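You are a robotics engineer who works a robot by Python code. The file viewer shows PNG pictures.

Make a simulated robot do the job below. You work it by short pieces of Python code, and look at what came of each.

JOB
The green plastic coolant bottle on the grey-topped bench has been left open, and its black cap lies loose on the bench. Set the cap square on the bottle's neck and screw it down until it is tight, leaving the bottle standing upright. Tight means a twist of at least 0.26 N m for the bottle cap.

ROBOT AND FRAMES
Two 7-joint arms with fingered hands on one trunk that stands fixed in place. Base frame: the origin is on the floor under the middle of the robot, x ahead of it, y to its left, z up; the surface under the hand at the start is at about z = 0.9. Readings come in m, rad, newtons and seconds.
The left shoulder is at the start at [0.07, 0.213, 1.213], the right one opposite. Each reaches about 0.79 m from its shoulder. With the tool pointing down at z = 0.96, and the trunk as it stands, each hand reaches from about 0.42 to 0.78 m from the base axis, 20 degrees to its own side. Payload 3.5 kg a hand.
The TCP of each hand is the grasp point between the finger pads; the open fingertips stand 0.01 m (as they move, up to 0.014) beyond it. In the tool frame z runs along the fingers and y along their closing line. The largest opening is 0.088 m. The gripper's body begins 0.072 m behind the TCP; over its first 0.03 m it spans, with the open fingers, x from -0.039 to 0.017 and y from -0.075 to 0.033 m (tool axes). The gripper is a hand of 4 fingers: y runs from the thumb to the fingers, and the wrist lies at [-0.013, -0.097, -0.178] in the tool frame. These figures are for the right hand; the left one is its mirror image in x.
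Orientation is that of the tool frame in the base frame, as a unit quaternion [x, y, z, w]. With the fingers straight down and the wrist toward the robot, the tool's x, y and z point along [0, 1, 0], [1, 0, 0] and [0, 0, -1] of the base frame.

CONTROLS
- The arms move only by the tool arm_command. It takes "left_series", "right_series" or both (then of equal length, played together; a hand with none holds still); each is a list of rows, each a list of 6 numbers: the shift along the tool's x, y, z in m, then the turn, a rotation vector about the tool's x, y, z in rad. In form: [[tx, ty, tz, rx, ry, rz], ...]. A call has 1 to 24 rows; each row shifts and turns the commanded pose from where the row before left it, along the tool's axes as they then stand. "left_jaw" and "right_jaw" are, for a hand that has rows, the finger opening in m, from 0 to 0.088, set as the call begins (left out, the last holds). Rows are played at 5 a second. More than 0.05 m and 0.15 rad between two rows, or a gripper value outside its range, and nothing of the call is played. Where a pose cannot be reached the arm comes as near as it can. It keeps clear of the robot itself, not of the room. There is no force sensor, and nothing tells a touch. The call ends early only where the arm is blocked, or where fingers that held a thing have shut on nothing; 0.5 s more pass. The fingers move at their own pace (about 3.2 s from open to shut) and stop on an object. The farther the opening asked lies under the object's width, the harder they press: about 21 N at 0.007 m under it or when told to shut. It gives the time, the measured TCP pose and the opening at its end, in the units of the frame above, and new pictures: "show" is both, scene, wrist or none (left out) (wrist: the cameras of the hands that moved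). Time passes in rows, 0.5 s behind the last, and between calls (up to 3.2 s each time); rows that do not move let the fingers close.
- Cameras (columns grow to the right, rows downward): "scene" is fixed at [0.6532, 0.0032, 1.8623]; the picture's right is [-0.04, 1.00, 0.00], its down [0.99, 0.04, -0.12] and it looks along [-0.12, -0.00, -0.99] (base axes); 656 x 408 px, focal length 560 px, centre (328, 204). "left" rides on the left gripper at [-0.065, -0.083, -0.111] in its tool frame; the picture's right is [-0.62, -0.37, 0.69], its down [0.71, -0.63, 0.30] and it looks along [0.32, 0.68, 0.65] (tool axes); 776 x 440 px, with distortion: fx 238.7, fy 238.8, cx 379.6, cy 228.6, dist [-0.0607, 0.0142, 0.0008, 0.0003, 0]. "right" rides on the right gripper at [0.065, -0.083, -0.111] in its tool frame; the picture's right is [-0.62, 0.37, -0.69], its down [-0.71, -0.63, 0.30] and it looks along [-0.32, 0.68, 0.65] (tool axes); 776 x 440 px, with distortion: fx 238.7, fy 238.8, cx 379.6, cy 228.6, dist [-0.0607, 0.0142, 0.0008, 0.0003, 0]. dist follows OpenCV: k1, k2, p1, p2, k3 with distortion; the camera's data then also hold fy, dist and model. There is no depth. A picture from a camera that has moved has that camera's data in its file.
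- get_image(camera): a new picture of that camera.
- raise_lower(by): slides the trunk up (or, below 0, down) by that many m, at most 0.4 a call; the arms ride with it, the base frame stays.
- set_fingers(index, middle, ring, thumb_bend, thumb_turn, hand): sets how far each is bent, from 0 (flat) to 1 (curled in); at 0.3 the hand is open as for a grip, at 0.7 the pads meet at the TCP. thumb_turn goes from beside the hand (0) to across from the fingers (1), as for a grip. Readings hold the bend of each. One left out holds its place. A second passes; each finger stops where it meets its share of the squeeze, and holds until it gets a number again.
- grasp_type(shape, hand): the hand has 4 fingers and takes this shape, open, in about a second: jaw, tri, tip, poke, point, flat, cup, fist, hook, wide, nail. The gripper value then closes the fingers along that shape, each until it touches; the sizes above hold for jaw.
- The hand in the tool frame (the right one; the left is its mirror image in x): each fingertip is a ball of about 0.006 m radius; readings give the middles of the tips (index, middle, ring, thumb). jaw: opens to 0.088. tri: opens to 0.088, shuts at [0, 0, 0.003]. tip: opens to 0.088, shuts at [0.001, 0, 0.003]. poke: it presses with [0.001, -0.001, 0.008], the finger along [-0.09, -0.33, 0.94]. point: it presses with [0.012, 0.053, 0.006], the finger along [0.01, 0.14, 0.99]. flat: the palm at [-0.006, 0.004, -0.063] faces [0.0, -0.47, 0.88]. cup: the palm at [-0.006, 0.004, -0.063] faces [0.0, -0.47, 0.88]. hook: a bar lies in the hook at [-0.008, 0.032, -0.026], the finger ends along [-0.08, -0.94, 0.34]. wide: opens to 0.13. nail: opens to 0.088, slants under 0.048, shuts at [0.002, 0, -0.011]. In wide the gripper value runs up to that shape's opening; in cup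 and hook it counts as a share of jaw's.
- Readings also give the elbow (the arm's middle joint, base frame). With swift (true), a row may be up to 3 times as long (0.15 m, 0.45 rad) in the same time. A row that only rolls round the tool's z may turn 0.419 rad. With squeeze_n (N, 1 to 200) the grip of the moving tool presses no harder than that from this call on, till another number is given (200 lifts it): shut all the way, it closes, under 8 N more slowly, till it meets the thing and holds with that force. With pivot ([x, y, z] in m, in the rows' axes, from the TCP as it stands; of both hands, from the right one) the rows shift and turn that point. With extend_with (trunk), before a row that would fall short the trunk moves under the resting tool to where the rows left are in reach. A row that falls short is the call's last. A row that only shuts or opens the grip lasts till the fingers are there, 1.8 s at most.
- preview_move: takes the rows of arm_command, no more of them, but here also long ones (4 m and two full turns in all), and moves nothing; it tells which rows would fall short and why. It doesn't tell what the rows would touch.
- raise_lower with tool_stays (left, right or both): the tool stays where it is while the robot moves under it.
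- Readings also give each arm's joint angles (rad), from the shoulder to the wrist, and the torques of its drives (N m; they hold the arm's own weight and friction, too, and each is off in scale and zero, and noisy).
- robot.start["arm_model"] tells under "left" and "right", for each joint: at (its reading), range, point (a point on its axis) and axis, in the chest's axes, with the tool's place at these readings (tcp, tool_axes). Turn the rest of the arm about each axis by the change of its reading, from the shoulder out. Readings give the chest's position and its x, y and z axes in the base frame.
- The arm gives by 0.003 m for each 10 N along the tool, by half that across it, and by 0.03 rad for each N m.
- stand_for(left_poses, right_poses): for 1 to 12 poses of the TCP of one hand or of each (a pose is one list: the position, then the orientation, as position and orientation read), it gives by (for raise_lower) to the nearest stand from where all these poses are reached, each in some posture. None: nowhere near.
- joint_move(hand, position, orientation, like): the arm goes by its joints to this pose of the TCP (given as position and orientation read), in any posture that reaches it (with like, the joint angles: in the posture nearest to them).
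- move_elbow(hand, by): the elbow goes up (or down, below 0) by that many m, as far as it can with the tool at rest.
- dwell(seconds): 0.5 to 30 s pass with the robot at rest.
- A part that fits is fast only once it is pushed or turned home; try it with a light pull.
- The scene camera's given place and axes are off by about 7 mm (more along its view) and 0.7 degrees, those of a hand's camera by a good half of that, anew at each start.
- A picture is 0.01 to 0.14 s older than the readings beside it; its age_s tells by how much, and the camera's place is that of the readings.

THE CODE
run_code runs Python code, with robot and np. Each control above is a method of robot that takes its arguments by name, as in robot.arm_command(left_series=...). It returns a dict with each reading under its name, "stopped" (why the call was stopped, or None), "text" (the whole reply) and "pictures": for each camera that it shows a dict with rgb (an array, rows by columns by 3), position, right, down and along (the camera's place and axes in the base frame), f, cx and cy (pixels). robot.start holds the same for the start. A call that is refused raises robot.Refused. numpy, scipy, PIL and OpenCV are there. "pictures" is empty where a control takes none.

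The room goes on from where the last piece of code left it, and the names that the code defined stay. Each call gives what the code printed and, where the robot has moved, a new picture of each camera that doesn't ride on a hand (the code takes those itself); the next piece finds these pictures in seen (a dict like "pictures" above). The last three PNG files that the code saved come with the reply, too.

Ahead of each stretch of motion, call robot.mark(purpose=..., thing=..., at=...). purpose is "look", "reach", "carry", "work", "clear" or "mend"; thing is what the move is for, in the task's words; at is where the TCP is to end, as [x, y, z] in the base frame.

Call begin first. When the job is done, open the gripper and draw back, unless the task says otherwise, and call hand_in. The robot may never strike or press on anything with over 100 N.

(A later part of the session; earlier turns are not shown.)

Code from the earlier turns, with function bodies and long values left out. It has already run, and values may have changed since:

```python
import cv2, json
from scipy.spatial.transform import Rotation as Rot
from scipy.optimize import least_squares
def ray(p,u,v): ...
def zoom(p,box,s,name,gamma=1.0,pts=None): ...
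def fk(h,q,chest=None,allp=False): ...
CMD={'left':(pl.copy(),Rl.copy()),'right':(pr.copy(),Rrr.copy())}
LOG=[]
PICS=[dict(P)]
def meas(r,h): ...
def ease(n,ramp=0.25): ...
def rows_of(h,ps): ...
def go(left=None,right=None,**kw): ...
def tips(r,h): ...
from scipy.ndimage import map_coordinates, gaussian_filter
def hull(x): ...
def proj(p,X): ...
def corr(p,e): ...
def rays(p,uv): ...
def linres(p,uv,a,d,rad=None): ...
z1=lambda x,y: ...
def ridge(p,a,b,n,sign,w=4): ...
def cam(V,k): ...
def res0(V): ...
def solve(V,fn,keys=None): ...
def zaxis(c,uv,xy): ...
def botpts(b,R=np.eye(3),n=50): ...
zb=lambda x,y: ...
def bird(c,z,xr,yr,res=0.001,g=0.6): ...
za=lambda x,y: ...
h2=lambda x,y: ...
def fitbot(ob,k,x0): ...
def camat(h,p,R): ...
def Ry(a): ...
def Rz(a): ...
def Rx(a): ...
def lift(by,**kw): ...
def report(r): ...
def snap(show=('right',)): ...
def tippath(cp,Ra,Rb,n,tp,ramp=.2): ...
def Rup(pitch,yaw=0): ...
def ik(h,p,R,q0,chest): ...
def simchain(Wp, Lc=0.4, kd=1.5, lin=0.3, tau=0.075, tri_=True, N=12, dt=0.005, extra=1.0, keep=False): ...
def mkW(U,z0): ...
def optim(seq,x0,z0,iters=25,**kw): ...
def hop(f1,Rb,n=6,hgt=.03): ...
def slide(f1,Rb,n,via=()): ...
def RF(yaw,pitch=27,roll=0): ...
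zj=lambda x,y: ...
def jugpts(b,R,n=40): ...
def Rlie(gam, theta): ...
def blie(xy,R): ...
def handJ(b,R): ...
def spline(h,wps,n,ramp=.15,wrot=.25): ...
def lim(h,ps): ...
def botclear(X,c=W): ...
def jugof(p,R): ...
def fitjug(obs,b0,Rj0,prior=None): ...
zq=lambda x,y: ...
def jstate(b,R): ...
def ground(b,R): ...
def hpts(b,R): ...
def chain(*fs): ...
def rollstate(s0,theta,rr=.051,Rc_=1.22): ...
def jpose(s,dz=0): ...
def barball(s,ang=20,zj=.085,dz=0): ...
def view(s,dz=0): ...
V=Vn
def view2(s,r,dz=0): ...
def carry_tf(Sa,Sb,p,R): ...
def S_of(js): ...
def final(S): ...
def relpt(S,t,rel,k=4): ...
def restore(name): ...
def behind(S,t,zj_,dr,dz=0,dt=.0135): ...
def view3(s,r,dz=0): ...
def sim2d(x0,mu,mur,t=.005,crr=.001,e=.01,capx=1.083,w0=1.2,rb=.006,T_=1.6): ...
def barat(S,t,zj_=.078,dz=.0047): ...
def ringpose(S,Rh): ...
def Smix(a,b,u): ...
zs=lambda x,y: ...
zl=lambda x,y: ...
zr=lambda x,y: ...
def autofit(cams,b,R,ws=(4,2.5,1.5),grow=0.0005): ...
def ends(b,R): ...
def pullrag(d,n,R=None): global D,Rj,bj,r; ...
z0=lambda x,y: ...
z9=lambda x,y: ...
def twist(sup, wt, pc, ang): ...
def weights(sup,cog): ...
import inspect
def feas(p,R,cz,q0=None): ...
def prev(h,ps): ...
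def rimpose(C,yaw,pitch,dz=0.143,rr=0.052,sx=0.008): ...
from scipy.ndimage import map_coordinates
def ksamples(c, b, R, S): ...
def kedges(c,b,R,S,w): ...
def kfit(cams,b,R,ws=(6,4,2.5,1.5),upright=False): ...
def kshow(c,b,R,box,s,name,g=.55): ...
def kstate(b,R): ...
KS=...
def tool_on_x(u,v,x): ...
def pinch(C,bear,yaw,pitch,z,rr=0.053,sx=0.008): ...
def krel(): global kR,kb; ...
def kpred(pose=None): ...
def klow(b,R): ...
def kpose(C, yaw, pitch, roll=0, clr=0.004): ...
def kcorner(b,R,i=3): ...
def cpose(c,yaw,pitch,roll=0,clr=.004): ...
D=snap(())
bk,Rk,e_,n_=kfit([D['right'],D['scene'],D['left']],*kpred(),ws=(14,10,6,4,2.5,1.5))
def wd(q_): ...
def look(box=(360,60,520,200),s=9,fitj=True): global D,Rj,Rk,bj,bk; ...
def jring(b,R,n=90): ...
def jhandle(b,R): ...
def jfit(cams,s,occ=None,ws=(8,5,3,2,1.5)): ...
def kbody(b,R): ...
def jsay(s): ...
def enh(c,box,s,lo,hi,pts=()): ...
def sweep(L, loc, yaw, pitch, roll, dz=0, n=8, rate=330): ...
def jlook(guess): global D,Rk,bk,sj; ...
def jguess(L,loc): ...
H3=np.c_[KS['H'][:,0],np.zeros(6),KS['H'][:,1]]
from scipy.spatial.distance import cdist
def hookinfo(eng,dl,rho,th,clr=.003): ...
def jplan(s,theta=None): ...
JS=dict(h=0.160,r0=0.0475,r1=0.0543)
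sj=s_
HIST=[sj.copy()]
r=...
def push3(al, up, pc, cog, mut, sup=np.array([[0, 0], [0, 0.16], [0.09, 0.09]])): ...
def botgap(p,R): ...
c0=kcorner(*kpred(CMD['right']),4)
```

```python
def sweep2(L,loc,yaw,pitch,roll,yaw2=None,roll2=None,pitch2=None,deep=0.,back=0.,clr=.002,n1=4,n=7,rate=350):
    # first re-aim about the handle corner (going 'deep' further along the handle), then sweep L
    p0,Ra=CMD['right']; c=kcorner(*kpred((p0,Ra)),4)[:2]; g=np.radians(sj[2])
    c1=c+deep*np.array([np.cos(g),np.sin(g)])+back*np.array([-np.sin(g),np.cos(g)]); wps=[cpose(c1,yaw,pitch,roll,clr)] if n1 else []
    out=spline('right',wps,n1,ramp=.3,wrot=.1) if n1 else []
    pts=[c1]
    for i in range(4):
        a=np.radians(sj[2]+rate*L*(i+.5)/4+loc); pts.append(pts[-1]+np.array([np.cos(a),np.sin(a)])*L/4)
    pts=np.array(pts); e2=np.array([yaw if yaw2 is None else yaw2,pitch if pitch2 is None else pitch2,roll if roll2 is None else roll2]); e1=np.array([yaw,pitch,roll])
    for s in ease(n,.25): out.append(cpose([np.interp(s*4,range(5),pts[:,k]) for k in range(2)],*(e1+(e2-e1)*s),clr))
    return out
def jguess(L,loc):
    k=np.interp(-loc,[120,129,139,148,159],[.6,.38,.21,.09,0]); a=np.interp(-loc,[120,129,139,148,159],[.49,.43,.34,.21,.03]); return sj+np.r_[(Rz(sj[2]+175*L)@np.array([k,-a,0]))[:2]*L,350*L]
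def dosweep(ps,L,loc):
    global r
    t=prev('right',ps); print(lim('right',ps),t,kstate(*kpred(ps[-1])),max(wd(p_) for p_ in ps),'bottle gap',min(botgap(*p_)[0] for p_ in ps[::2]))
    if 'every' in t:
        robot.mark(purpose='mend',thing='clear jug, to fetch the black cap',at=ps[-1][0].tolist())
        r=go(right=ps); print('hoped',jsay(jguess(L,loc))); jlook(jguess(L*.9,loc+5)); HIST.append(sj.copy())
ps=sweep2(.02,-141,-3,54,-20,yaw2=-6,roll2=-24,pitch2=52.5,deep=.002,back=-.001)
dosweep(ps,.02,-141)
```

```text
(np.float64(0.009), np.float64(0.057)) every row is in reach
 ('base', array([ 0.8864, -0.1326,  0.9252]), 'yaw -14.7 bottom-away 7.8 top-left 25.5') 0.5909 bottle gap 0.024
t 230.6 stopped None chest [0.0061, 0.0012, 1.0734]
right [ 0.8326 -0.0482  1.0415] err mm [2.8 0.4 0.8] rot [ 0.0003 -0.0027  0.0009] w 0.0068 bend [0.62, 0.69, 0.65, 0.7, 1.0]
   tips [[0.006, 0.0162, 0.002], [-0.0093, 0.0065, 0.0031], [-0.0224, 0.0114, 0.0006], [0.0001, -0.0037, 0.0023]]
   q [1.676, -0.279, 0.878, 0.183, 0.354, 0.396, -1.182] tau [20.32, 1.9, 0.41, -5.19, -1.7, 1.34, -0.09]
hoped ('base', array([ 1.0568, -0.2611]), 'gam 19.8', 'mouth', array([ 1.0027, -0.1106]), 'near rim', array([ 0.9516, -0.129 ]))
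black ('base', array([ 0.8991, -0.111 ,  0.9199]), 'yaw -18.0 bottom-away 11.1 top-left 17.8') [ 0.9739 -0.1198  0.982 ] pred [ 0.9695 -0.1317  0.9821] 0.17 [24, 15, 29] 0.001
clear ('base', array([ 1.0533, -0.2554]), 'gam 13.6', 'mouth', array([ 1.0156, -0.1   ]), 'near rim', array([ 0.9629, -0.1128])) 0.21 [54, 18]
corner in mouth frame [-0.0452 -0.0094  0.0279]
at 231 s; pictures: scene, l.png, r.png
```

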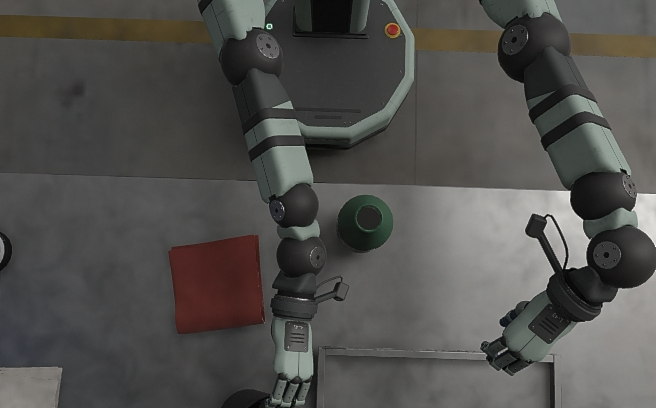

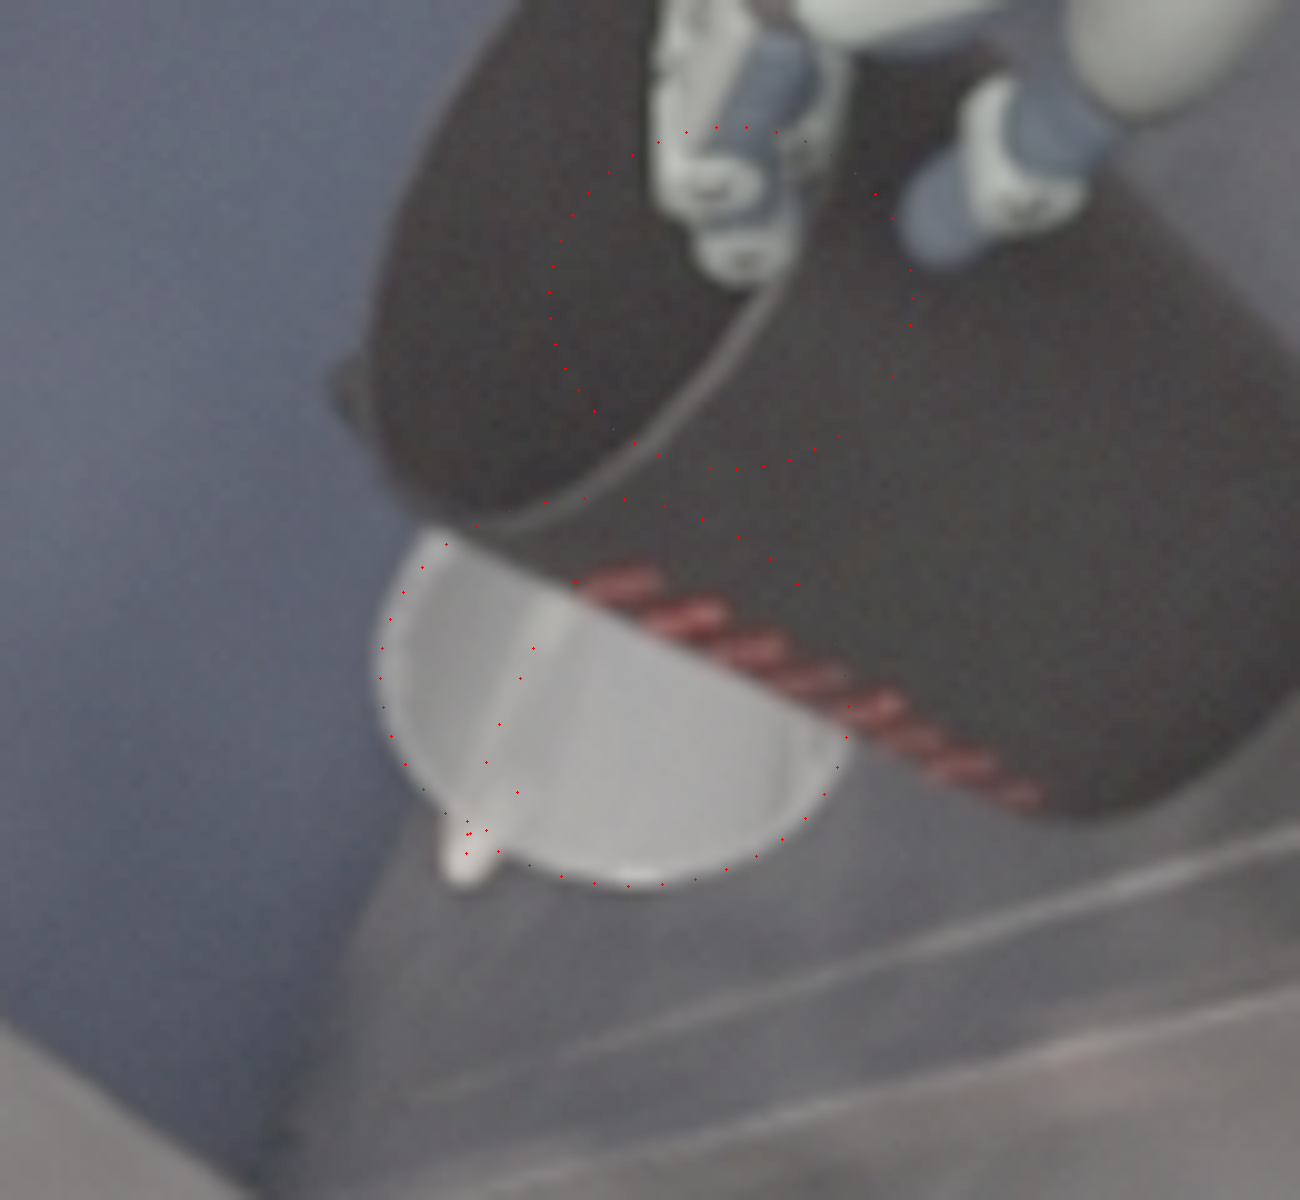

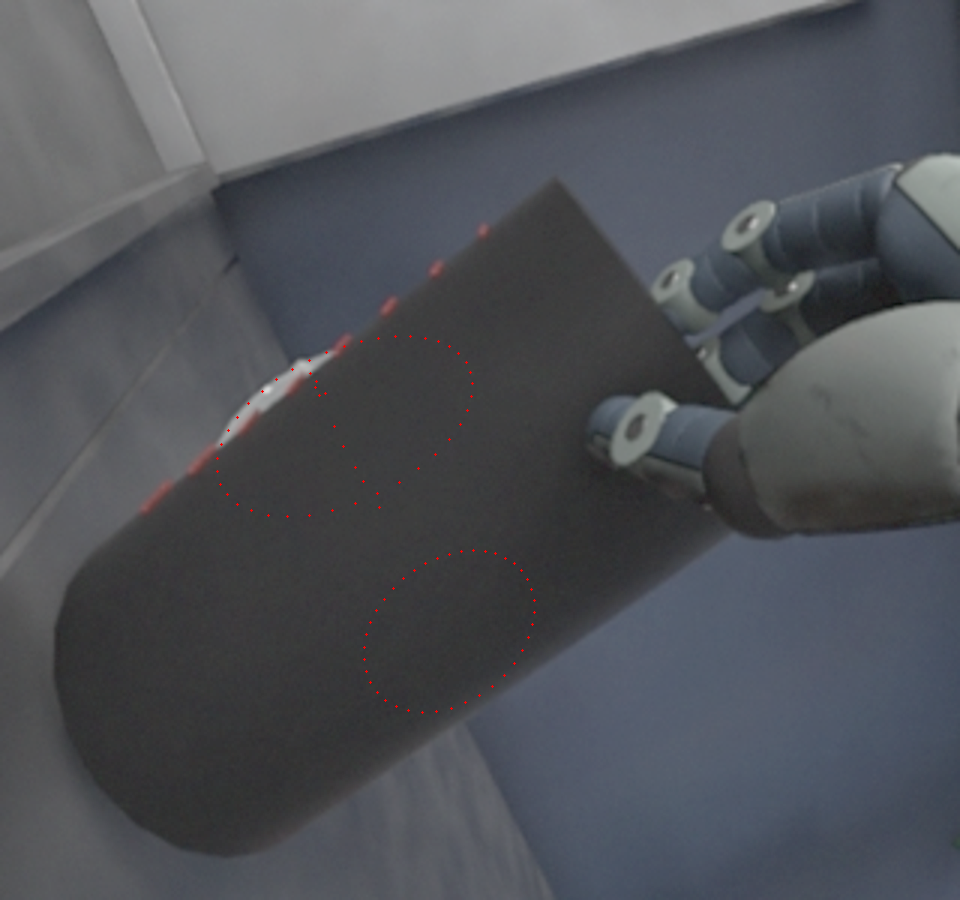

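```python
from scipy.ndimage import label as ndlabel, center_of_mass, maximum_filter
def redmarks(c,b,R):
    g=c['rgb'].astype(float); red=gaussian_filter(g[...,0]-(g[...,1]+g[...,2])/2,.9); ho=hull(proj(c,kbody(b,R))).astype(np.int32); m_=np.zeros(red.shape,np.uint8); cv2.fillConvexPoly(m_,ho,1); m_=cv2.dilate(m_,np.ones((9,9),np.uint8))
    pk=np.argwhere((red==maximum_filter(red,5))&(red>14)&(m_>0)&(g.mean(2)<75)); out=[]
    for v,u in pk:
        if 3<v<436:
            w=np.maximum(red[v-2:v+3,u-2:u+3]-.6*red[v,u],0); cv_,cu=center_of_mass(w); out.append((u-2+cu+.5,v-2+cv_+.5))
    return np.array(out)
N=len(PICS); Ls=[l for l in LOG if l.get('time_s') in (210.6,214.1,216.1,219.2,222.0,226.0,227.7,230.6)]
print(N,len(Ls))
for k,l in zip(range(80,85),Ls):
    c=cam(V,(k,'left')); b_,R_,e_,n_=kfit([cam(V,(k,x)) for x in ('right','scene','left')],*kpred(meas(l,'right'))); M_=redmarks(c,b_,R_); o_=[]
    for u,v in M_:
        o,w=ray(c,u,v); o=R_.T@(o-b_); w=R_.T@w; ts=np.linspace(.2,.7,5001); X=o+ts[:,None]*w; d=np.hypot(X[:,0],X[:,1])-(KS['r0']+(KS['r1']-KS['r0'])*X[:,2]/KS['h']); i=np.argmax(d<0); o_.append((round(np.degrees(np.arctan2(X[i,1],X[i,0])),1),round(X[i,2],4)))
    print(k,np.array(o_).T)
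```

```text
88 8
80 [[86.6    88.3    92.     90.9    90.     89.6    88.     87.3   ]
 [ 0.1353  0.1194  0.1033  0.0872  0.0712  0.0552  0.0391  0.0231]]
81 [[95.9    90.5    90.5    95.1    90.8    91.     93.2    93.5   ]
 [ 0.1333  0.1175  0.1011  0.0844  0.0683  0.0522  0.0353  0.0188]]
82 [[93.1    92.2    91.8    90.     93.4    89.2    93.1    92.1   ]
 [ 0.135   0.1189  0.103   0.0864  0.0705  0.0548  0.0379  0.0224]]
83 [[92.9    91.     90.4    89.6    88.4    89.7    87.6    91.4   ]
 [ 0.1351  0.1188  0.1031  0.0871  0.0701  0.0544  0.0385  0.022 ]]
84 [[92.4    90.2    89.5    92.3    93.5    93.4    88.7    93.4   ]
 [ 0.1333  0.1172  0.1016  0.0855  0.069   0.0529  0.038   0.0213]]
at 231 s; pictures: none, as the robot has not moved
```

```python
MZ=.1345-.0161*np.arange(8); MK=np.c_[0*MZ,KS['r0']+(KS['r1']-KS['r0'])*MZ/KS['h']+.0005,MZ]
KS2=dict(KS); KS['r1']=.0545; KS['r0']=.0478
def kedges(c,b,R,S,w):
    q,n=ksamples(c,b,R,S); g=c['rgb'].astype(float); H,W_=g.shape[:2]
    ok=(q[:,0]>w+4)&(q[:,0]<W_-w-4)&(q[:,1]>w+4)&(q[:,1]<H-w-4)
    ho=hull(proj(c,kbody(b,R))).astype(np.float32); ok[64:]&=np.array([cv2.pointPolygonTest(ho,(float(a),float(b_)),True)<-1.5 for a,b_ in q[64:]])
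    ts=np.arange(-w,w+.01,.25); gm=g.mean(2); sm=lambda im,u:map_coordinates(im,[u[...,1]-.5,u[...,0]-.5],order=1,mode='nearest')
    U=q[:,None]+ts[None,:,None]*n[:,None]; gr=sm(gm,U+.75*n[:,None])-sm(gm,U-.75*n[:,None]); e=U[np.arange(len(q)),gr.argmax(1)]
    i_=np.stack([sm(g[...,k],e-1.8*n) for k in range(3)],1); o_=sm(gm,e+1.8*n)
    ok&=(o_>i_.mean(1)*1.3+3)&(np.ptp(i_,axis=1)<8)&(np.abs(ts[gr.argmax(1)])<w-.1)&(i_.mean(1)<45)
    return e,ok
def kfit(cams,b,R,ws=(6,4,2.5,1.5),upright=False,thumb=None):
    b=np.array(b,float)
    for w in ws:
        E=[kedges(c,b,R,KS,w) for c in cams]; MM=[]
        for c in cams:
            v=c['position']-(b+R@MK[4]); 
            if R[:,1]@v/np.linalg.norm(v)>.3 and 'dist' in c:
                M_=redmarks(c,b,R)
                if len(M_)>=4: MM.append((c,M_))
        def upd(x):
            if upright: x=x*[1,1,0,0,0,1]
            Rn=Rot.from_rotvec(x[3:]).as_matrix()@R; return b+R[:,2]*.08+x[:3]-Rn[:,2]*.08,Rn
        def f(x):
            o=[]; b_,R_=upd(x)
            for c,(e,ok) in zip(cams,E): q,n=ksamples(c,b_,R_,KS); o.append(((e-q)*n).sum(1)[ok]*min(1,np.linalg.norm(c['position']-b)/.4))
            for c,M_ in MM: q=proj(c,b_+MK@R_.T); o.append((M_-q[cdist(M_,q).argmin(1)]).ravel()*.7)
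            if thumb is not None: o.append([(np.linalg.norm((R_.T@(thumb-b_))[:2])-.056)*400]*6)
            return np.concatenate(o+[x*.1])
        s_=least_squares(f,np.zeros(6),x_scale=[.003]*3+[.03]*3,loss='soft_l1',f_scale=w/4); b,R=upd(s_.x)
    return b,R,round(np.median(np.abs(s_.fun)),2),[int(ok.sum()) for e,ok in E]
for k,l in zip(range(80,88),Ls):
    b_,R_,e_,n_=kfit([cam(V,(k,x)) for x in ('right','scene','left')],*((bk,Rk) if k==87 else kpred(meas(l,'right'))),ws=(10,6,4,3,2.5),thumb=tips(l,'right')[3]); pm,Rm=meas(l,'right')
    print(k,kstate(b_,R_),kcorner(b_,R_,4).round(4),e_,n_,round(klow(b_,R_),4),'rel',np.degrees(Rot.from_matrix(kR.T@Rm.T@R_).as_rotvec()).round(1),(R_.T@(tips(l,'right')[3]-b_)).round(4))
bk,Rk=b_,R_
kshow(D['right'],bk,Rk,(160,160,480,440),4,'r.png'); zoom(D['left'],(380,50,520,170),9,'l.png',.55,np.vstack([ksamples(D['left'],bk,Rk,KS)[0],proj(D['left'],bk+MK@Rk.T)]))
print((tips(r,'right')-bk)@Rk)
```

```text
80 ('base', array([ 0.835 , -0.2011,  0.9077]), 'yaw 0.2 bottom-away 0.0 top-left 2.5') [ 0.9198 -0.1987  0.956 ] 0.38 [36, 17, 74] 0.004 rel [ 0.3 -1.6  0.9] [-0.055   0.0061  0.1368]
81 ('base', array([ 0.8958, -0.0617,  0.9186]), 'yaw 4.4 bottom-away 8.9 top-left 3.8') [ 0.9717 -0.0526  0.9793] 0.33 [29, 22, 82] 0.009 rel [-0.7 -0.7  0.3] [-0.0584  0.0086  0.137 ]
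82 ('base', array([ 0.9263, -0.0488,  0.9141]), 'yaw 6.6 bottom-away 10.9 top-left 4.5') [ 0.9996 -0.0365  0.9774] 0.25 [30, 0, 80] 0.0027 rel [-0.2 -1.6  0.6] [-0.0568  0.0066  0.1392]
83 ('base', array([ 0.9198, -0.0758,  0.9144]), 'yaw 0.6 bottom-away 10.4 top-left 5.6') [ 0.9945 -0.0703  0.9771] 0.32 [27, 0, 71] 0.003 rel [ 0.3 -1.7  1.4] [-0.0584  0.0074  0.1384]
84 ('base', array([ 0.8891, -0.0937,  0.9139]), 'yaw -2.2 bottom-away 8.6 top-left 6.2') [ 0.9659 -0.0915  0.9741] 0.47 [28, 26, 72] 0.0035 rel [ 0.8 -0.7  0.6] [-0.0596  0.0074  0.1366]
85 ('base', array([ 0.9155, -0.0998,  0.9179]), 'yaw -3.3 bottom-away 9.4 top-left 8.2') [ 0.9916 -0.0972  0.979 ] 0.4 [35, 0, 58] 0.0059 rel [ 1.  -0.4  2.2] [-0.0569  0.0061  0.1354]
86 ('base', array([ 0.9   , -0.1132,  0.9202]), 'yaw -3.2 bottom-away 8.3 top-left 14.0') [ 0.9776 -0.1059  0.979 ] 0.31 [35, 9, 55] 0.0051 rel [ 1.7 -0.5  2.6] [-0.0581  0.004   0.1364]
87 ('base', array([ 0.8991, -0.1097,  0.9191]), 'yaw -17.4 bottom-away 10.9 top-left 17.0') [ 0.974  -0.1184  0.9812] 0.37 [42, 15, 41] 0.0009 rel [ 8.  -1.5 -3.5] [-0.0568 -0.0032  0.1373]
[[-0.0453  0.0073  0.1511]
 [-0.0471 -0.0097  0.1448]
 [-0.0422 -0.0214  0.1511]
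 [-0.0568 -0.0032  0.1373]]
at 231 s; pictures: r.png, l.png
```

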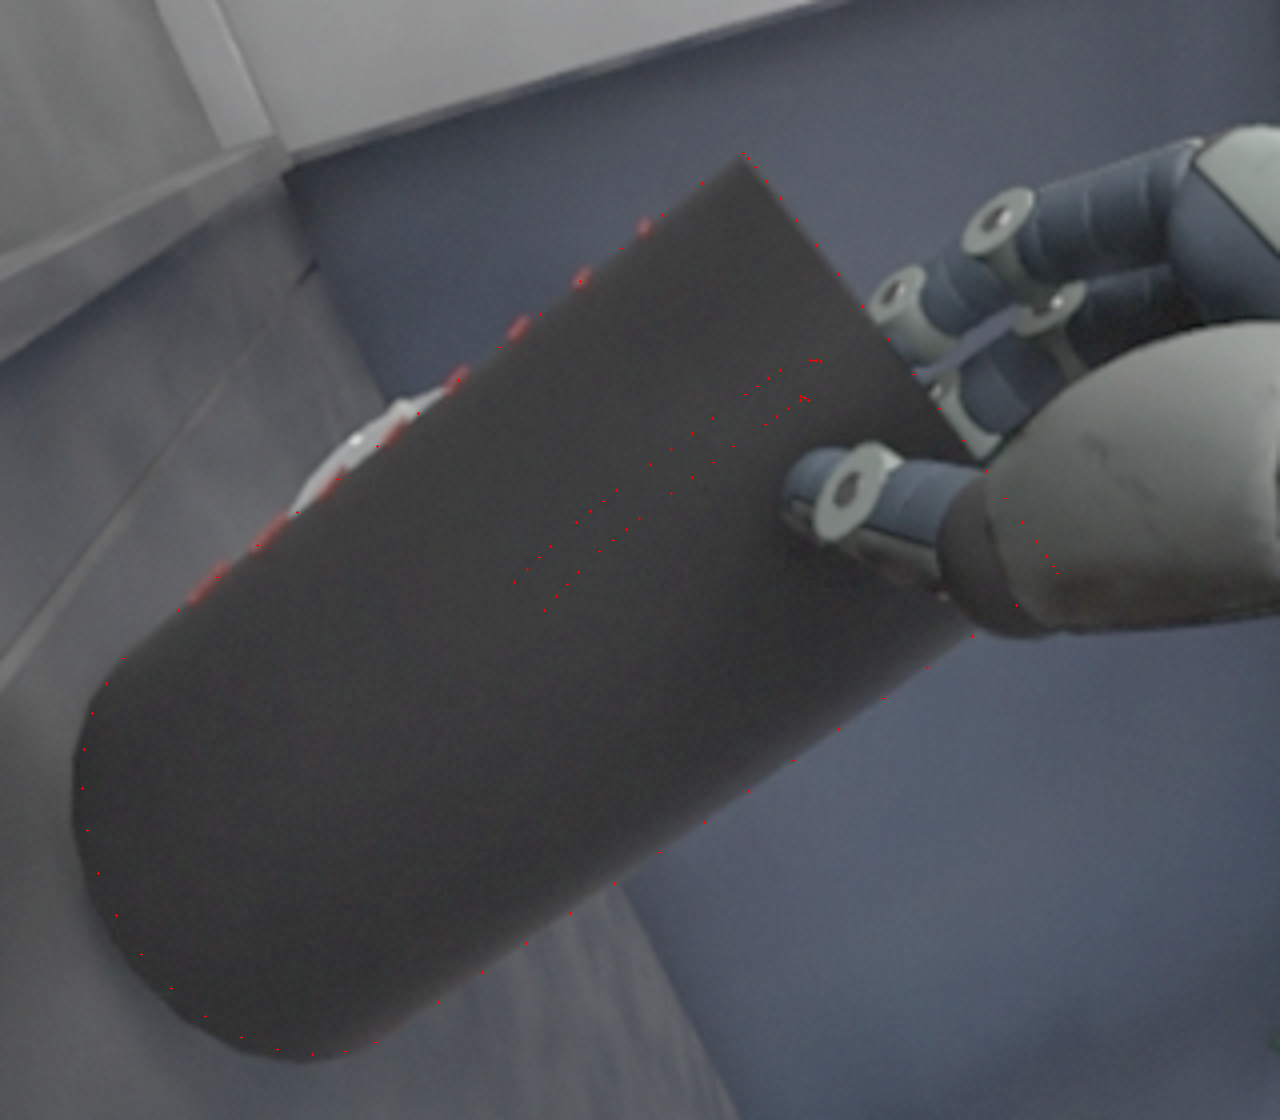

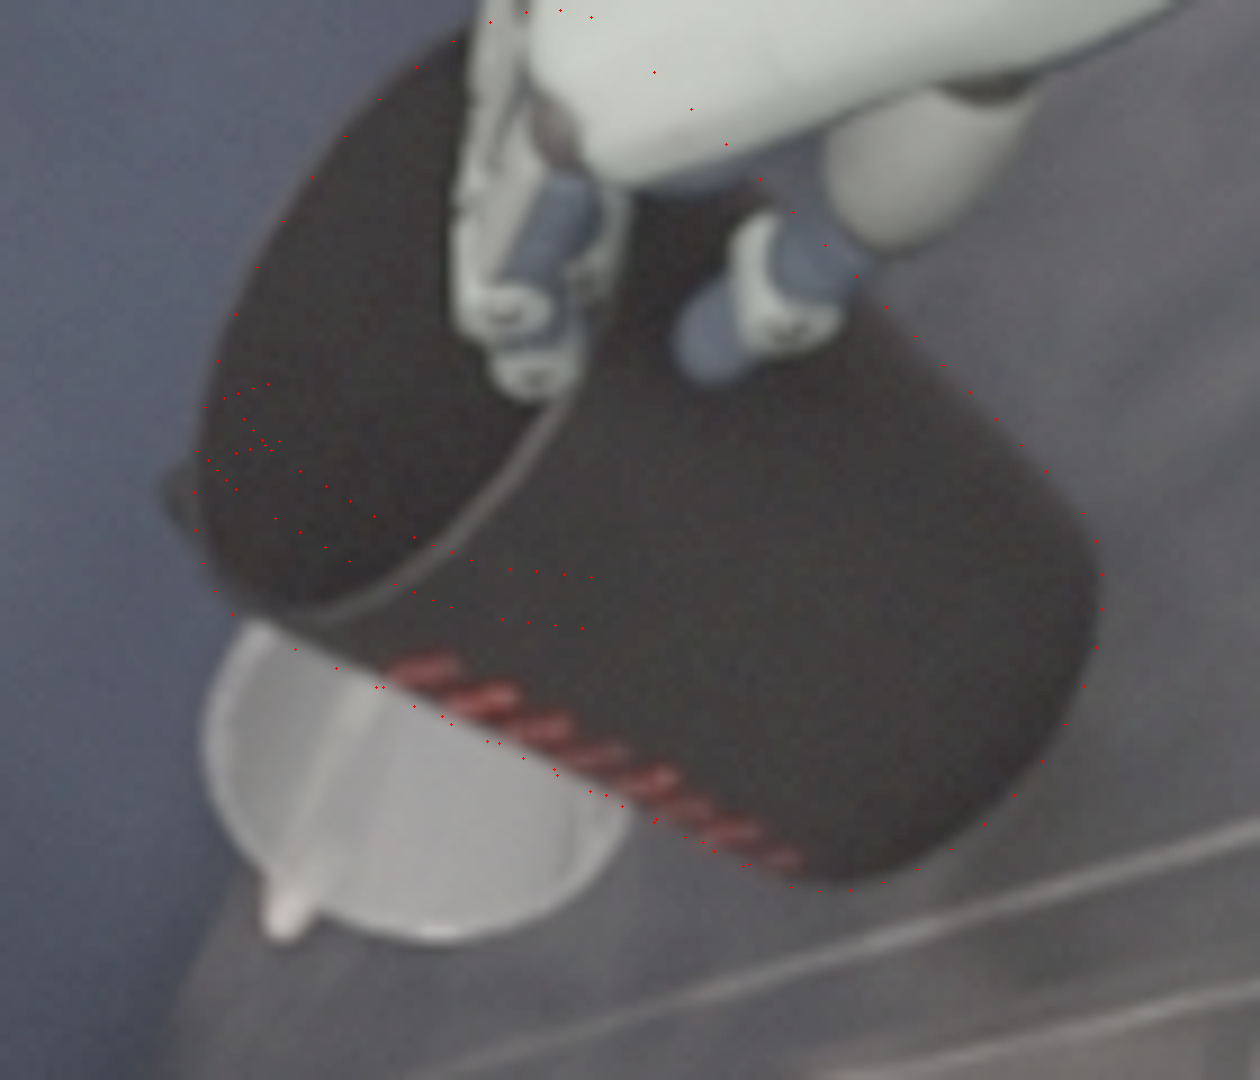

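```python
src=inspect.getsource(kfit).replace(">.3 and 'dist' in c",">.05 and 'dist' in c and np.linalg.norm(v)>.3").replace("o.append([(np.linalg.norm((R_.T@(thumb-b_))[:2])-.056)*400]*6)","o.append(list(((R_.T@(thumb-b_))[:2]-[-.0565,.005])*[400,250])*6)")
exec(src); KFIT_SRC=src
def jlook(guess):
    global D,bk,Rk,sj
    D=snap(())
    bk,Rk,e_,n_=kfit([D['right'],D['scene'],D['left']],*kpred(),ws=(12,8,6,4,3,2.5),thumb=tips(LOG[-1],'right')[3]); pm,Rm=meas(LOG[-1],'right')
    print('black',kstate(bk,Rk),kcorner(bk,Rk,4).round(4),'pred',kcorner(*kpred(),4).round(4),e_,n_,'clr',round(klow(bk,Rk),4),'rel',np.degrees(Rot.from_matrix(kR.T@Rm.T@Rk).as_rotvec()).round(1),(Rk.T@(tips(LOG[-1],'right')[3]-bk)).round(4))
    sj,e_,n_=jfit([D['left'],D['right']],guess,occ=kbody(bk,Rk)); print('clear',jsay(sj),e_,n_)
    b_,R_=jplan(sj,107); c_=Rz(-sj[2])@(kcorner(bk,Rk,4)-b_-R_[:,2]*JS['h']); print('corner in mouth frame',c_.round(4))
    m_=proj(D['left'],b_+R_[:,2]*.159)[0].astype(int); P_=np.vstack([jring(b_,R_,40),jhandle(b_,R_)[::3],bk+H3@Rk.T,bk+MK@Rk.T]); print('box',m_-[60,70])
    zoom(D['left'],(m_[0]-60,m_[1]-70,m_[0]+70,m_[1]+50),10,'l.png',.5,proj(D['left'],P_))
    zoom(D['right'],(160,140,480,440),4,'r.png',.55,proj(D['right'],P_))
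bk,Rk,e_,n_=kfit([D['right'],D['scene'],D['left']],bk,Rk@Rz(7),ws=(6,4,3,2.5),thumb=tips(r,'right')[3]); print(kstate(bk,Rk),kcorner(bk,Rk,4),e_,n_,klow(bk,Rk))
krel(); CMD['right']=meas(r,'right')
p0,Rq=CMD['right']
r=go(right=[(p0+[-.001,0,.002],Rq),(p0+[-.002,0,.004],Rq)],squeeze_n=21)
jlook(sj)
```

```text
('base', array([ 0.8991, -0.1098,  0.9191]), 'yaw -8.1 bottom-away 8.0 top-left 18.5') [ 0.9778 -0.1055  0.9768] 0.4 [42, 15, 41] 0.0008795067715505756
t 231.6 stopped None chest [0.0062, 0.0002, 1.0725]
right [ 0.8323 -0.048   1.0458] err mm [1.7 0.2 0.3] rot [-0.0001  0.0006 -0.0034] w 0.0067 bend [0.63, 0.69, 0.66, 0.72, 1.0]
   tips [[0.0046, 0.0151, 0.0024], [-0.0085, 0.0069, 0.003], [-0.0224, 0.0114, 0.0006], [0.0014, -0.0023, 0.0029]]
   q [1.719, -0.19, 1.033, 0.358, 0.325, 0.52, -1.306] tau [20.41, 1.25, 1.89, -4.67, -1.84, 1.2, -0.1]
black ('base', array([ 0.9071, -0.1028,  0.9248]), 'yaw -5.8 bottom-away 10.6 top-left 15.9') [ 0.9825 -0.0971  0.9865] pred [ 0.9773 -0.1057  0.981 ] 0.57 [47, 16, 43] clr 0.0074 rel [ 3.  -3.2  1.6] [-0.0552  0.0093  0.1379]
clear ('base', array([ 1.0508, -0.2569]), 'gam 12.2', 'mouth', array([ 1.0171, -0.1006]), 'near rim', array([ 0.964 , -0.1121])) 0.11 [52, 15]
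corner in mouth frame [-0.033   0.0107  0.0324]
box [365  66]
at 232 s; pictures: scene, l.png, r.png
```

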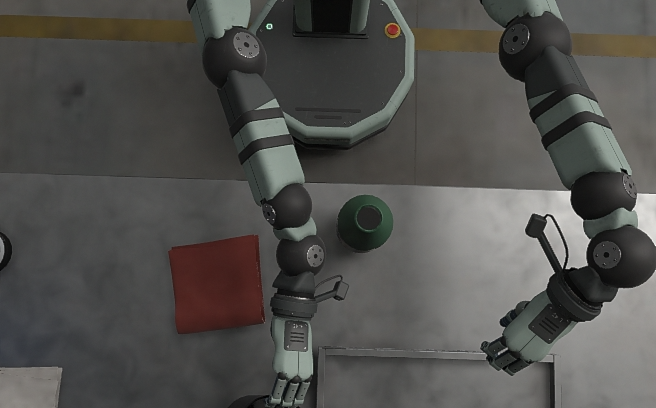

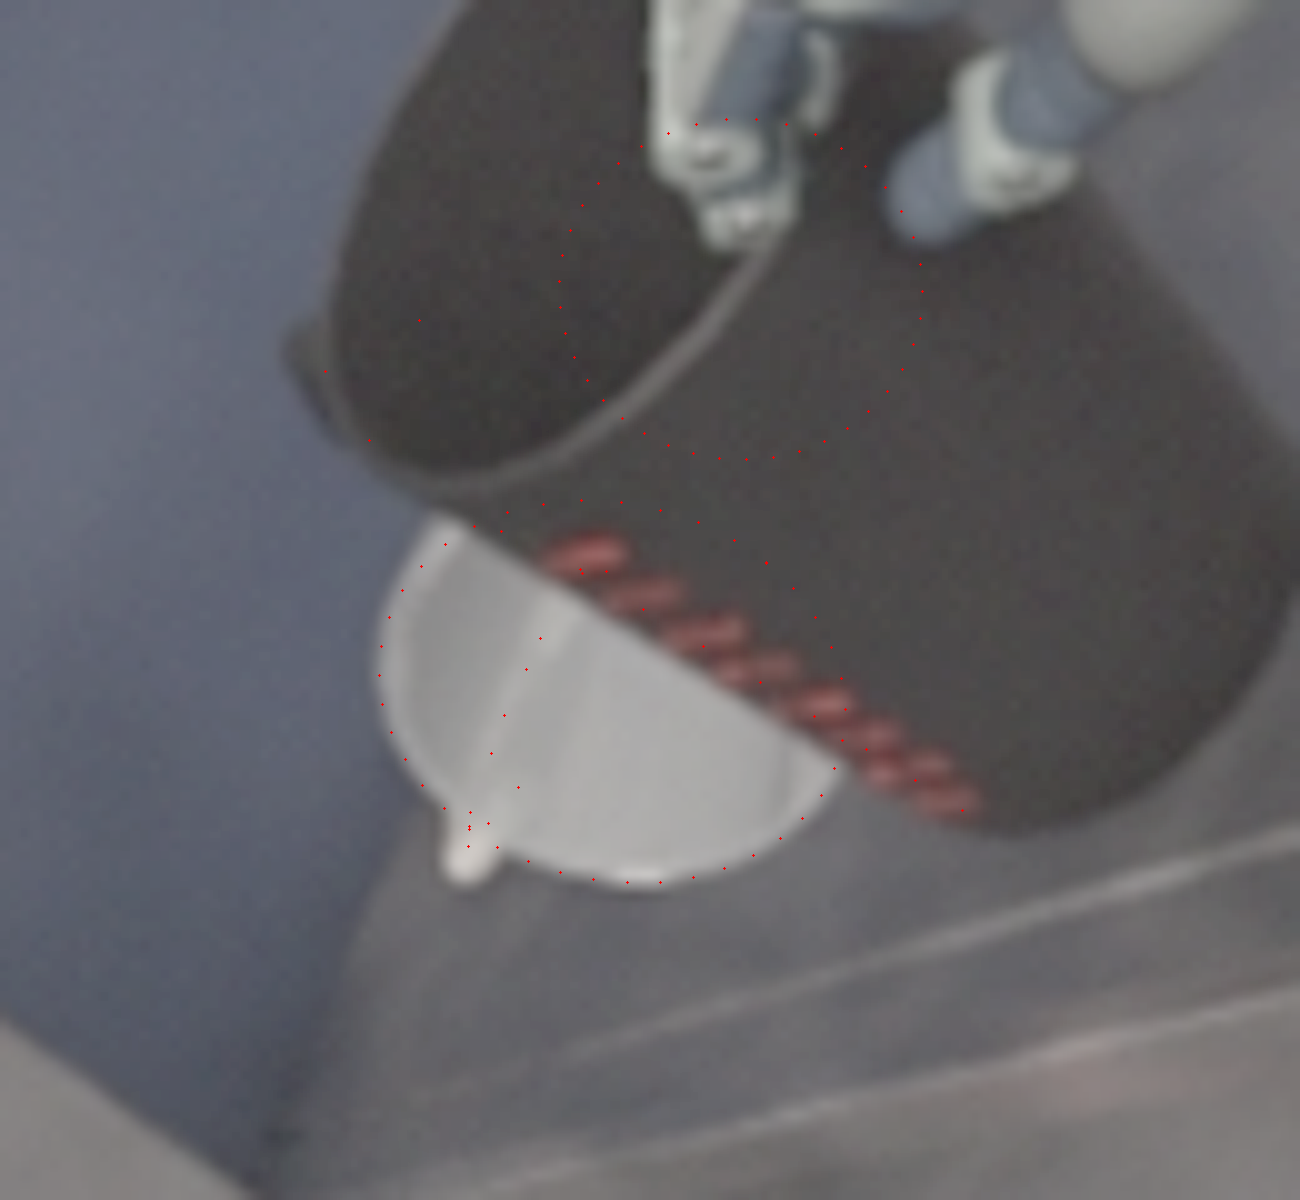

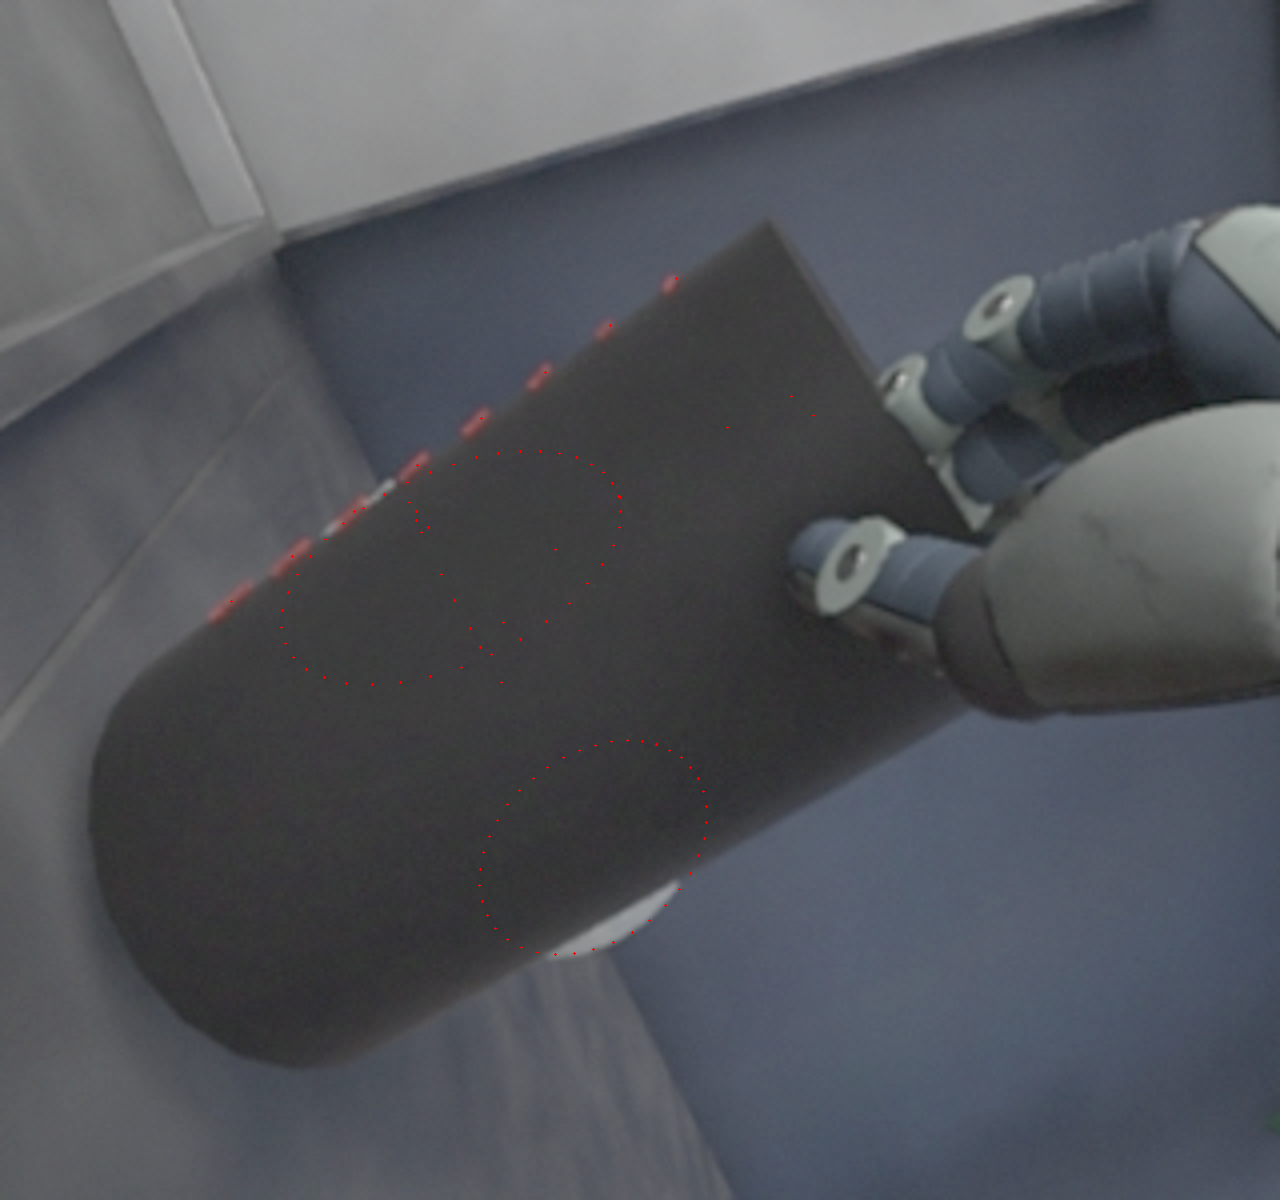

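```python
krel(); CMD['right']=meas(r,'right')
from scipy.optimize import brentq
def ksdf(X):
    # signed distance of points (black jug frame) to its body and handle
    rho=np.hypot(X[:,0],X[:,1]); a=rho-(KS['r0']+(KS['r1']-KS['r0'])*np.clip(X[:,2],0,KS['h'])/KS['h']); z=np.maximum(-X[:,2],X[:,2]-KS['h'])
    d=[np.where((a>0)&(z>0),np.hypot(a,z),np.maximum(a,z))]
    for i in range(5):
        e=H3[i+1]-H3[i]; t=np.clip((X-H3[i])@e/(e@e),0,1); d.append(np.linalg.norm(X-H3[i]-t[:,None]*e,axis=1)-.0055)
    return np.array(d)
AA=np.radians(np.arange(-180,180,1.))
def rimw(s):
    b,R=jplan(s); f_=Rz(s[2])[:,0]; up=np.cross(f_,R[:,2]); return b+R[:,2]*.159+.0533*(-np.cos(AA)[:,None]*f_+np.sin(AA)[:,None]*up)
def kcontact(b,R,s):
    X=(rimw(s)-b)@R; d=ksdf(X); part,j=np.unravel_index(d.argmin(),d.shape); x=X[j]
    n=R@np.array([(ksdf((x+e)[None])[part,0]-ksdf((x-e)[None])[part,0]) for e in np.eye(3)*1e-5]); n/=np.linalg.norm(n); nl=Rz(-s[2])@n
    return dict(gap=d.min()-.001,part=int(part),e=round(np.degrees(AA[j])),hook=round(np.degrees(np.arctan2(-nl[0],-nl[1]))),up=round(np.degrees(np.arcsin(nl[2]))),pt=rimw(s)[j],local=x)
SH=np.array([.07,-.213,1.0725]); WR=np.array([-.013,-.097,-.178])
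def reachpose(ang,yaw,pitch,roll,dist=.593,clr=.004):
    R=RF(yaw,pitch,roll); p=np.zeros(3); p[2]=clr-klow(*kpred((p,R))); wz=p[2]+(R@WR)[2]; d=dist-.0625*(1-np.cos(np.radians(yaw-ang))); h=np.sqrt(d*d-(wz-SH[2])**2)
    p[:2]=SH[:2]+h*np.array([np.cos(np.radians(ang)),np.sin(np.radians(ang))])-(R@WR)[:2]; return p,R
def touch(s,yaw,pitch,roll,dist=.593,clr=.004,a0=24):
    a=a0
    for it in range(200):
        o=kcontact(*kpred(reachpose(a,yaw,pitch,roll,dist,clr)),s)
        if o['gap']<.0006 or a<-15: break
        a-=max(np.degrees((o['gap']-.0004)/.6),.01)
    return a,o
for s_ in ([1.0515,-.2565,12.6],[1.059,-.261,19],[1.063,-.264,26]):
    print(jsay(s_))
    for roll in (-10,-24):
        for pit in (52,60,67,74):
            row=[]
            for yw in (-6,0,6,12,18):
                a,o=touch(s_,yw,pit,roll); row.append('%2d:a%4.1f p%d e%3d h%3d u%3d'%(yw,a,o['part'],o['e'],o['hook'],o['up']))
            print(' ',roll,pit,kstate(*kpred(reachpose(a,6,pit,roll)))[2],' | '.join(row))
```

```text
('base', array([ 1.0515, -0.2565]), 'gam 12.6', 'mouth', array([ 1.0166, -0.1004]), 'near rim', array([ 0.9636, -0.1123]))
  -10 52 yaw 3.6 bottom-away 10.1 top-left 1.7 -6:a15.7 p3 e 64 h  6 u  4 |  0:a12.8 p0 e-11 h-50 u  8 |  6:a10.7 p0 e-12 h-40 u  6 | 12:a 8.1 p0 e-11 h-38 u  6 | 18:a 4.8 p0 e-10 h-46 u  6
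  -10 60 yaw 5.0 bottom-away 18.0 top-left 1.5 -6:a16.2 p0 e-22 h-40 u 10 |  0:a14.0 p0 e-26 h-24 u  6 |  6:a11.3 p0 e-28 h-16 u  6 | 12:a 8.3 p0 e-23 h-15 u  4 | 18:a 5.1 p0 e-17 h-22 u  5
  -10 67 yaw 6.2 bottom-away 24.9 top-left 1.4 -6:a16.7 p0 e-15 h-22 u 11 |  0:a14.0 p0 e-22 h-12 u -2 |  6:a11.0 p0 e-27 h -6 u -5 | 12:a 7.8 p0 e-29 h -4 u  0 | 18:a 4.6 p0 e-18 h-12 u  2
  -10 74 yaw 7.4 bottom-away 31.8 top-left 1.6 -6:a16.5 p0 e -9 h-17 u  6 |  0:a13.6 p0 e-18 h -1 u  5 |  6:a10.4 p0 e-24 h  4 u  0 | 12:a 7.2 p0 e-26 h  1 u -2 | 18:a 3.8 p0 e-15 h -9 u  1
  -24 52 yaw 6.2 bottom-away 10.0 top-left 16.0 -6:a17.7 p5 e 30 h 18 u  8 |  0:a14.9 p0 e-12 h-69 u 10 |  6:a14.0 p0 e-20 h-46 u  5 | 12:a11.9 p0 e-19 h-35 u  2 | 18:a 9.2 p0 e-19 h-32 u  4
  -24 60 yaw 9.5 bottom-away 17.0 top-left 16.2 -6:a17.8 p0 e-12 h-56 u 17 |  0:a16.3 p0 e-11 h-32 u -9 |  6:a13.9 p0 e-13 h-19 u -4 | 12:a11.1 p0 e-15 h -9 u 14 | 18:a 8.1 p0 e-17 h-18 u-13
  -24 67 yaw 12.6 bottom-away 23.0 top-left 16.8 -6:a17.9 p0 e -2 h-33 u 16 |  0:a15.7 p0 e -6 h-13 u 15 |  6:a12.8 p0 e-12 h-10 u-10 | 12:a 9.7 p0 e-15 h  3 u 10 | 18:a 6.6 p0 e-16 h -4 u  3
  -24 74 yaw 15.9 bottom-away 28.8 top-left 17.8 -6:a17.1 p0 e  3 h-31 u-16 |  0:a14.5 p0 e -4 h -8 u  4 |  6:a11.4 p0 e-11 h  0 u -1 | 12:a 8.2 p0 e-14 h  8 u  8 | 18:a 4.9 p0 e-14 h-12 u-11
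('base', array([ 1.059, -0.261]), 'gam 19.0', 'mouth', array([ 1.0069, -0.1098]), 'near rim', array([ 0.9556, -0.1275]))
  -10 52 yaw 3.6 bottom-away 10.1 top-left 1.7 -6:a14.9 p3 e 78 h  4 u  6 |  0:a12.6 p0 e-17 h-27 u  6 |  6:a10.2 p0 e-19 h-20 u  5 | 12:a 7.4 p0 e-18 h-18 u  4 | 18:a 4.3 p0 e-13 h-25 u  4
  -10 60 yaw 5.0 bottom-away 18.0 top-left 1.5 -6:a15.7 p0 e-25 h-21 u -6 |  0:a13.2 p0 e-29 h -5 u  7 |  6:a10.3 p0 e-33 h  0 u  1 | 12:a 7.3 p0 e-35 h -3 u -8 | 18:a 4.1 p0 e-30 h -6 u  2
  -10 67 yaw 6.2 bottom-away 24.9 top-left 1.4 -6:a15.8 p0 e-20 h -9 u -9 |  0:a12.9 p0 e-27 h  6 u -6 |  6:a 9.8 p0 e-32 h  9 u-13 | 12:a 6.7 p0 e-34 h  5 u-17 | 18:a 3.5 p0 e-32 h  3 u -2
  -10 74 yaw 7.4 bottom-away 31.8 top-left 1.6 -6:a15.5 p0 e-15 h  7 u  9 |  0:a12.4 p0 e-25 h  9 u-14 |  6:a 9.1 p0 e-30 h 20 u -6 | 12:a 5.9 p0 e-32 h 12 u-14 | 18:a 2.6 p0 e -6 h  1 u -2
  -24 52 yaw 6.2 bottom-away 10.0 top-left 16.0 -6:a16.6 p4 e 69 h  7 u  9 |  0:a15.4 p0 e-21 h-41 u  5 |  6:a13.7 p0 e-19 h-23 u  2 | 12:a11.2 p0 e-19 h-14 u 14 | 18:a 8.4 p0 e-20 h-14 u  0
  -24 60 yaw 9.5 bottom-away 17.0 top-left 16.2 -6:a17.7 p0 e-11 h-29 u-10 |  0:a15.6 p0 e-12 h-11 u  3 |  6:a12.9 p0 e-16 h -3 u-14 | 12:a10.0 p0 e-19 h  1 u-13 | 18:a 7.0 p0 e-20 h  2 u -4
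  -24 67 yaw 12.6 bottom-away 23.0 top-left 16.8 -6:a17.3 p0 e -4 h-11 u 13 |  0:a14.6 p0 e-11 h -3 u-16 |  6:a11.6 p0 e-17 h  7 u-14 | 12:a 8.5 p0 e-20 h 20 u  5 | 18:a 5.4 p0 e-21 h  5 u-13
  -24 74 yaw 15.9 bottom-away 28.8 top-left 17.8 -6:a16.3 p0 e -1 h -4 u  4 |  0:a13.3 p0 e-11 h  3 u-15 |  6:a10.1 p0 e-18 h 11 u-16 | 12:a 6.9 p0 e-21 h 10 u-19 | 18:a 3.7 p0 e-19 h 15 u  2
('base', array([ 1.063, -0.264]), 'gam 26.0', 'mouth', array([ 0.9929, -0.1203]), 'near rim', array([ 0.9441, -0.1441]))
  -10 52 yaw 3.6 bottom-away 10.1 top-left 1.7 -6:a14.4 p3 e 97 h -1 u  7 |  0:a12.0 p0 e-38 h -9 u  5 |  6:a 9.5 p0 e-41 h -4 u  1 | 12:a 6.7 p0 e-42 h -4 u  2 | 18:a 3.6 p0 e-33 h -6 u  2
  -10 60 yaw 5.0 bottom-away 18.0 top-left 1.5 -6:a14.9 p0 e-29 h  5 u  0 |  0:a12.1 p0 e-35 h  9 u-24 |  6:a 9.1 p0 e-38 h 22 u -2 | 12:a 6.2 p0 e-40 h 15 u-17 | 18:a 3.1 p0 e-39 h 10 u -9
  -10 67 yaw 6.2 bottom-away 24.9 top-left 1.4 -6:a14.7 p0 e-27 h  8 u-25 |  0:a11.5 p0 e-34 h 28 u-10 |  6:a 8.4 p0 e-39 h 25 u-25 | 12:a 5.3 p0 e 32 h  7 u  2 | 18:a 2.2 p0 e-38 h 22 u -7
  -10 74 yaw 7.4 bottom-away 31.8 top-left 1.6 -6:a14.2 p0 e-25 h 15 u-23 |  0:a10.8 p0 e-34 h 30 u-21 |  6:a 7.6 p0 e 30 h 11 u  4 | 12:a 4.6 p0 e 28 h  8 u  2 | 18:a 1.4 p0 e 18 h  5 u  0
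  -24 52 yaw 6.2 bottom-away 10.0 top-left 16.0 -6:a16.7 p0 e-22 h-38 u 13 |  0:a15.2 p0 e-19 h-12 u  4 |  6:a12.9 p0 e-20 h  1 u-13 | 12:a10.3 p0 e-21 h  9 u  6 | 18:a 7.4 p0 e-22 h 11 u  9
  -24 60 yaw 9.5 bottom-away 17.0 top-left 16.2 -6:a17.1 p0 e-11 h -2 u 13 |  0:a14.5 p0 e-16 h  8 u-19 |  6:a11.6 p0 e-21 h 16 u-22 | 12:a 8.6 p0 e-24 h 25 u -9 | 18:a 5.6 p0 e-25 h 23 u -6
  -24 67 yaw 12.6 bottom-away 23.0 top-left 16.8 -6:a16.3 p0 e -9 h 12 u  1 |  0:a13.2 p0 e-18 h 17 u-23 |  6:a10.0 p0 e-24 h 39 u -1 | 12:a 6.9 p0 e-28 h 28 u-23 | 18:a 3.9 p0 e-27 h 35 u  0
  -24 74 yaw 15.9 bottom-away 28.8 top-left 17.8 -6:a15.0 p0 e -9 h 27 u  8 |  0:a11.7 p0 e-20 h 40 u -1 |  6:a 8.4 p0 e-27 h 45 u -7 | 12:a 5.2 p0 e-29 h 44 u -6 | 18:a 2.2 p0 e-27 h 29 u-12
at 232 s; pictures: none, as the robot has not moved
```

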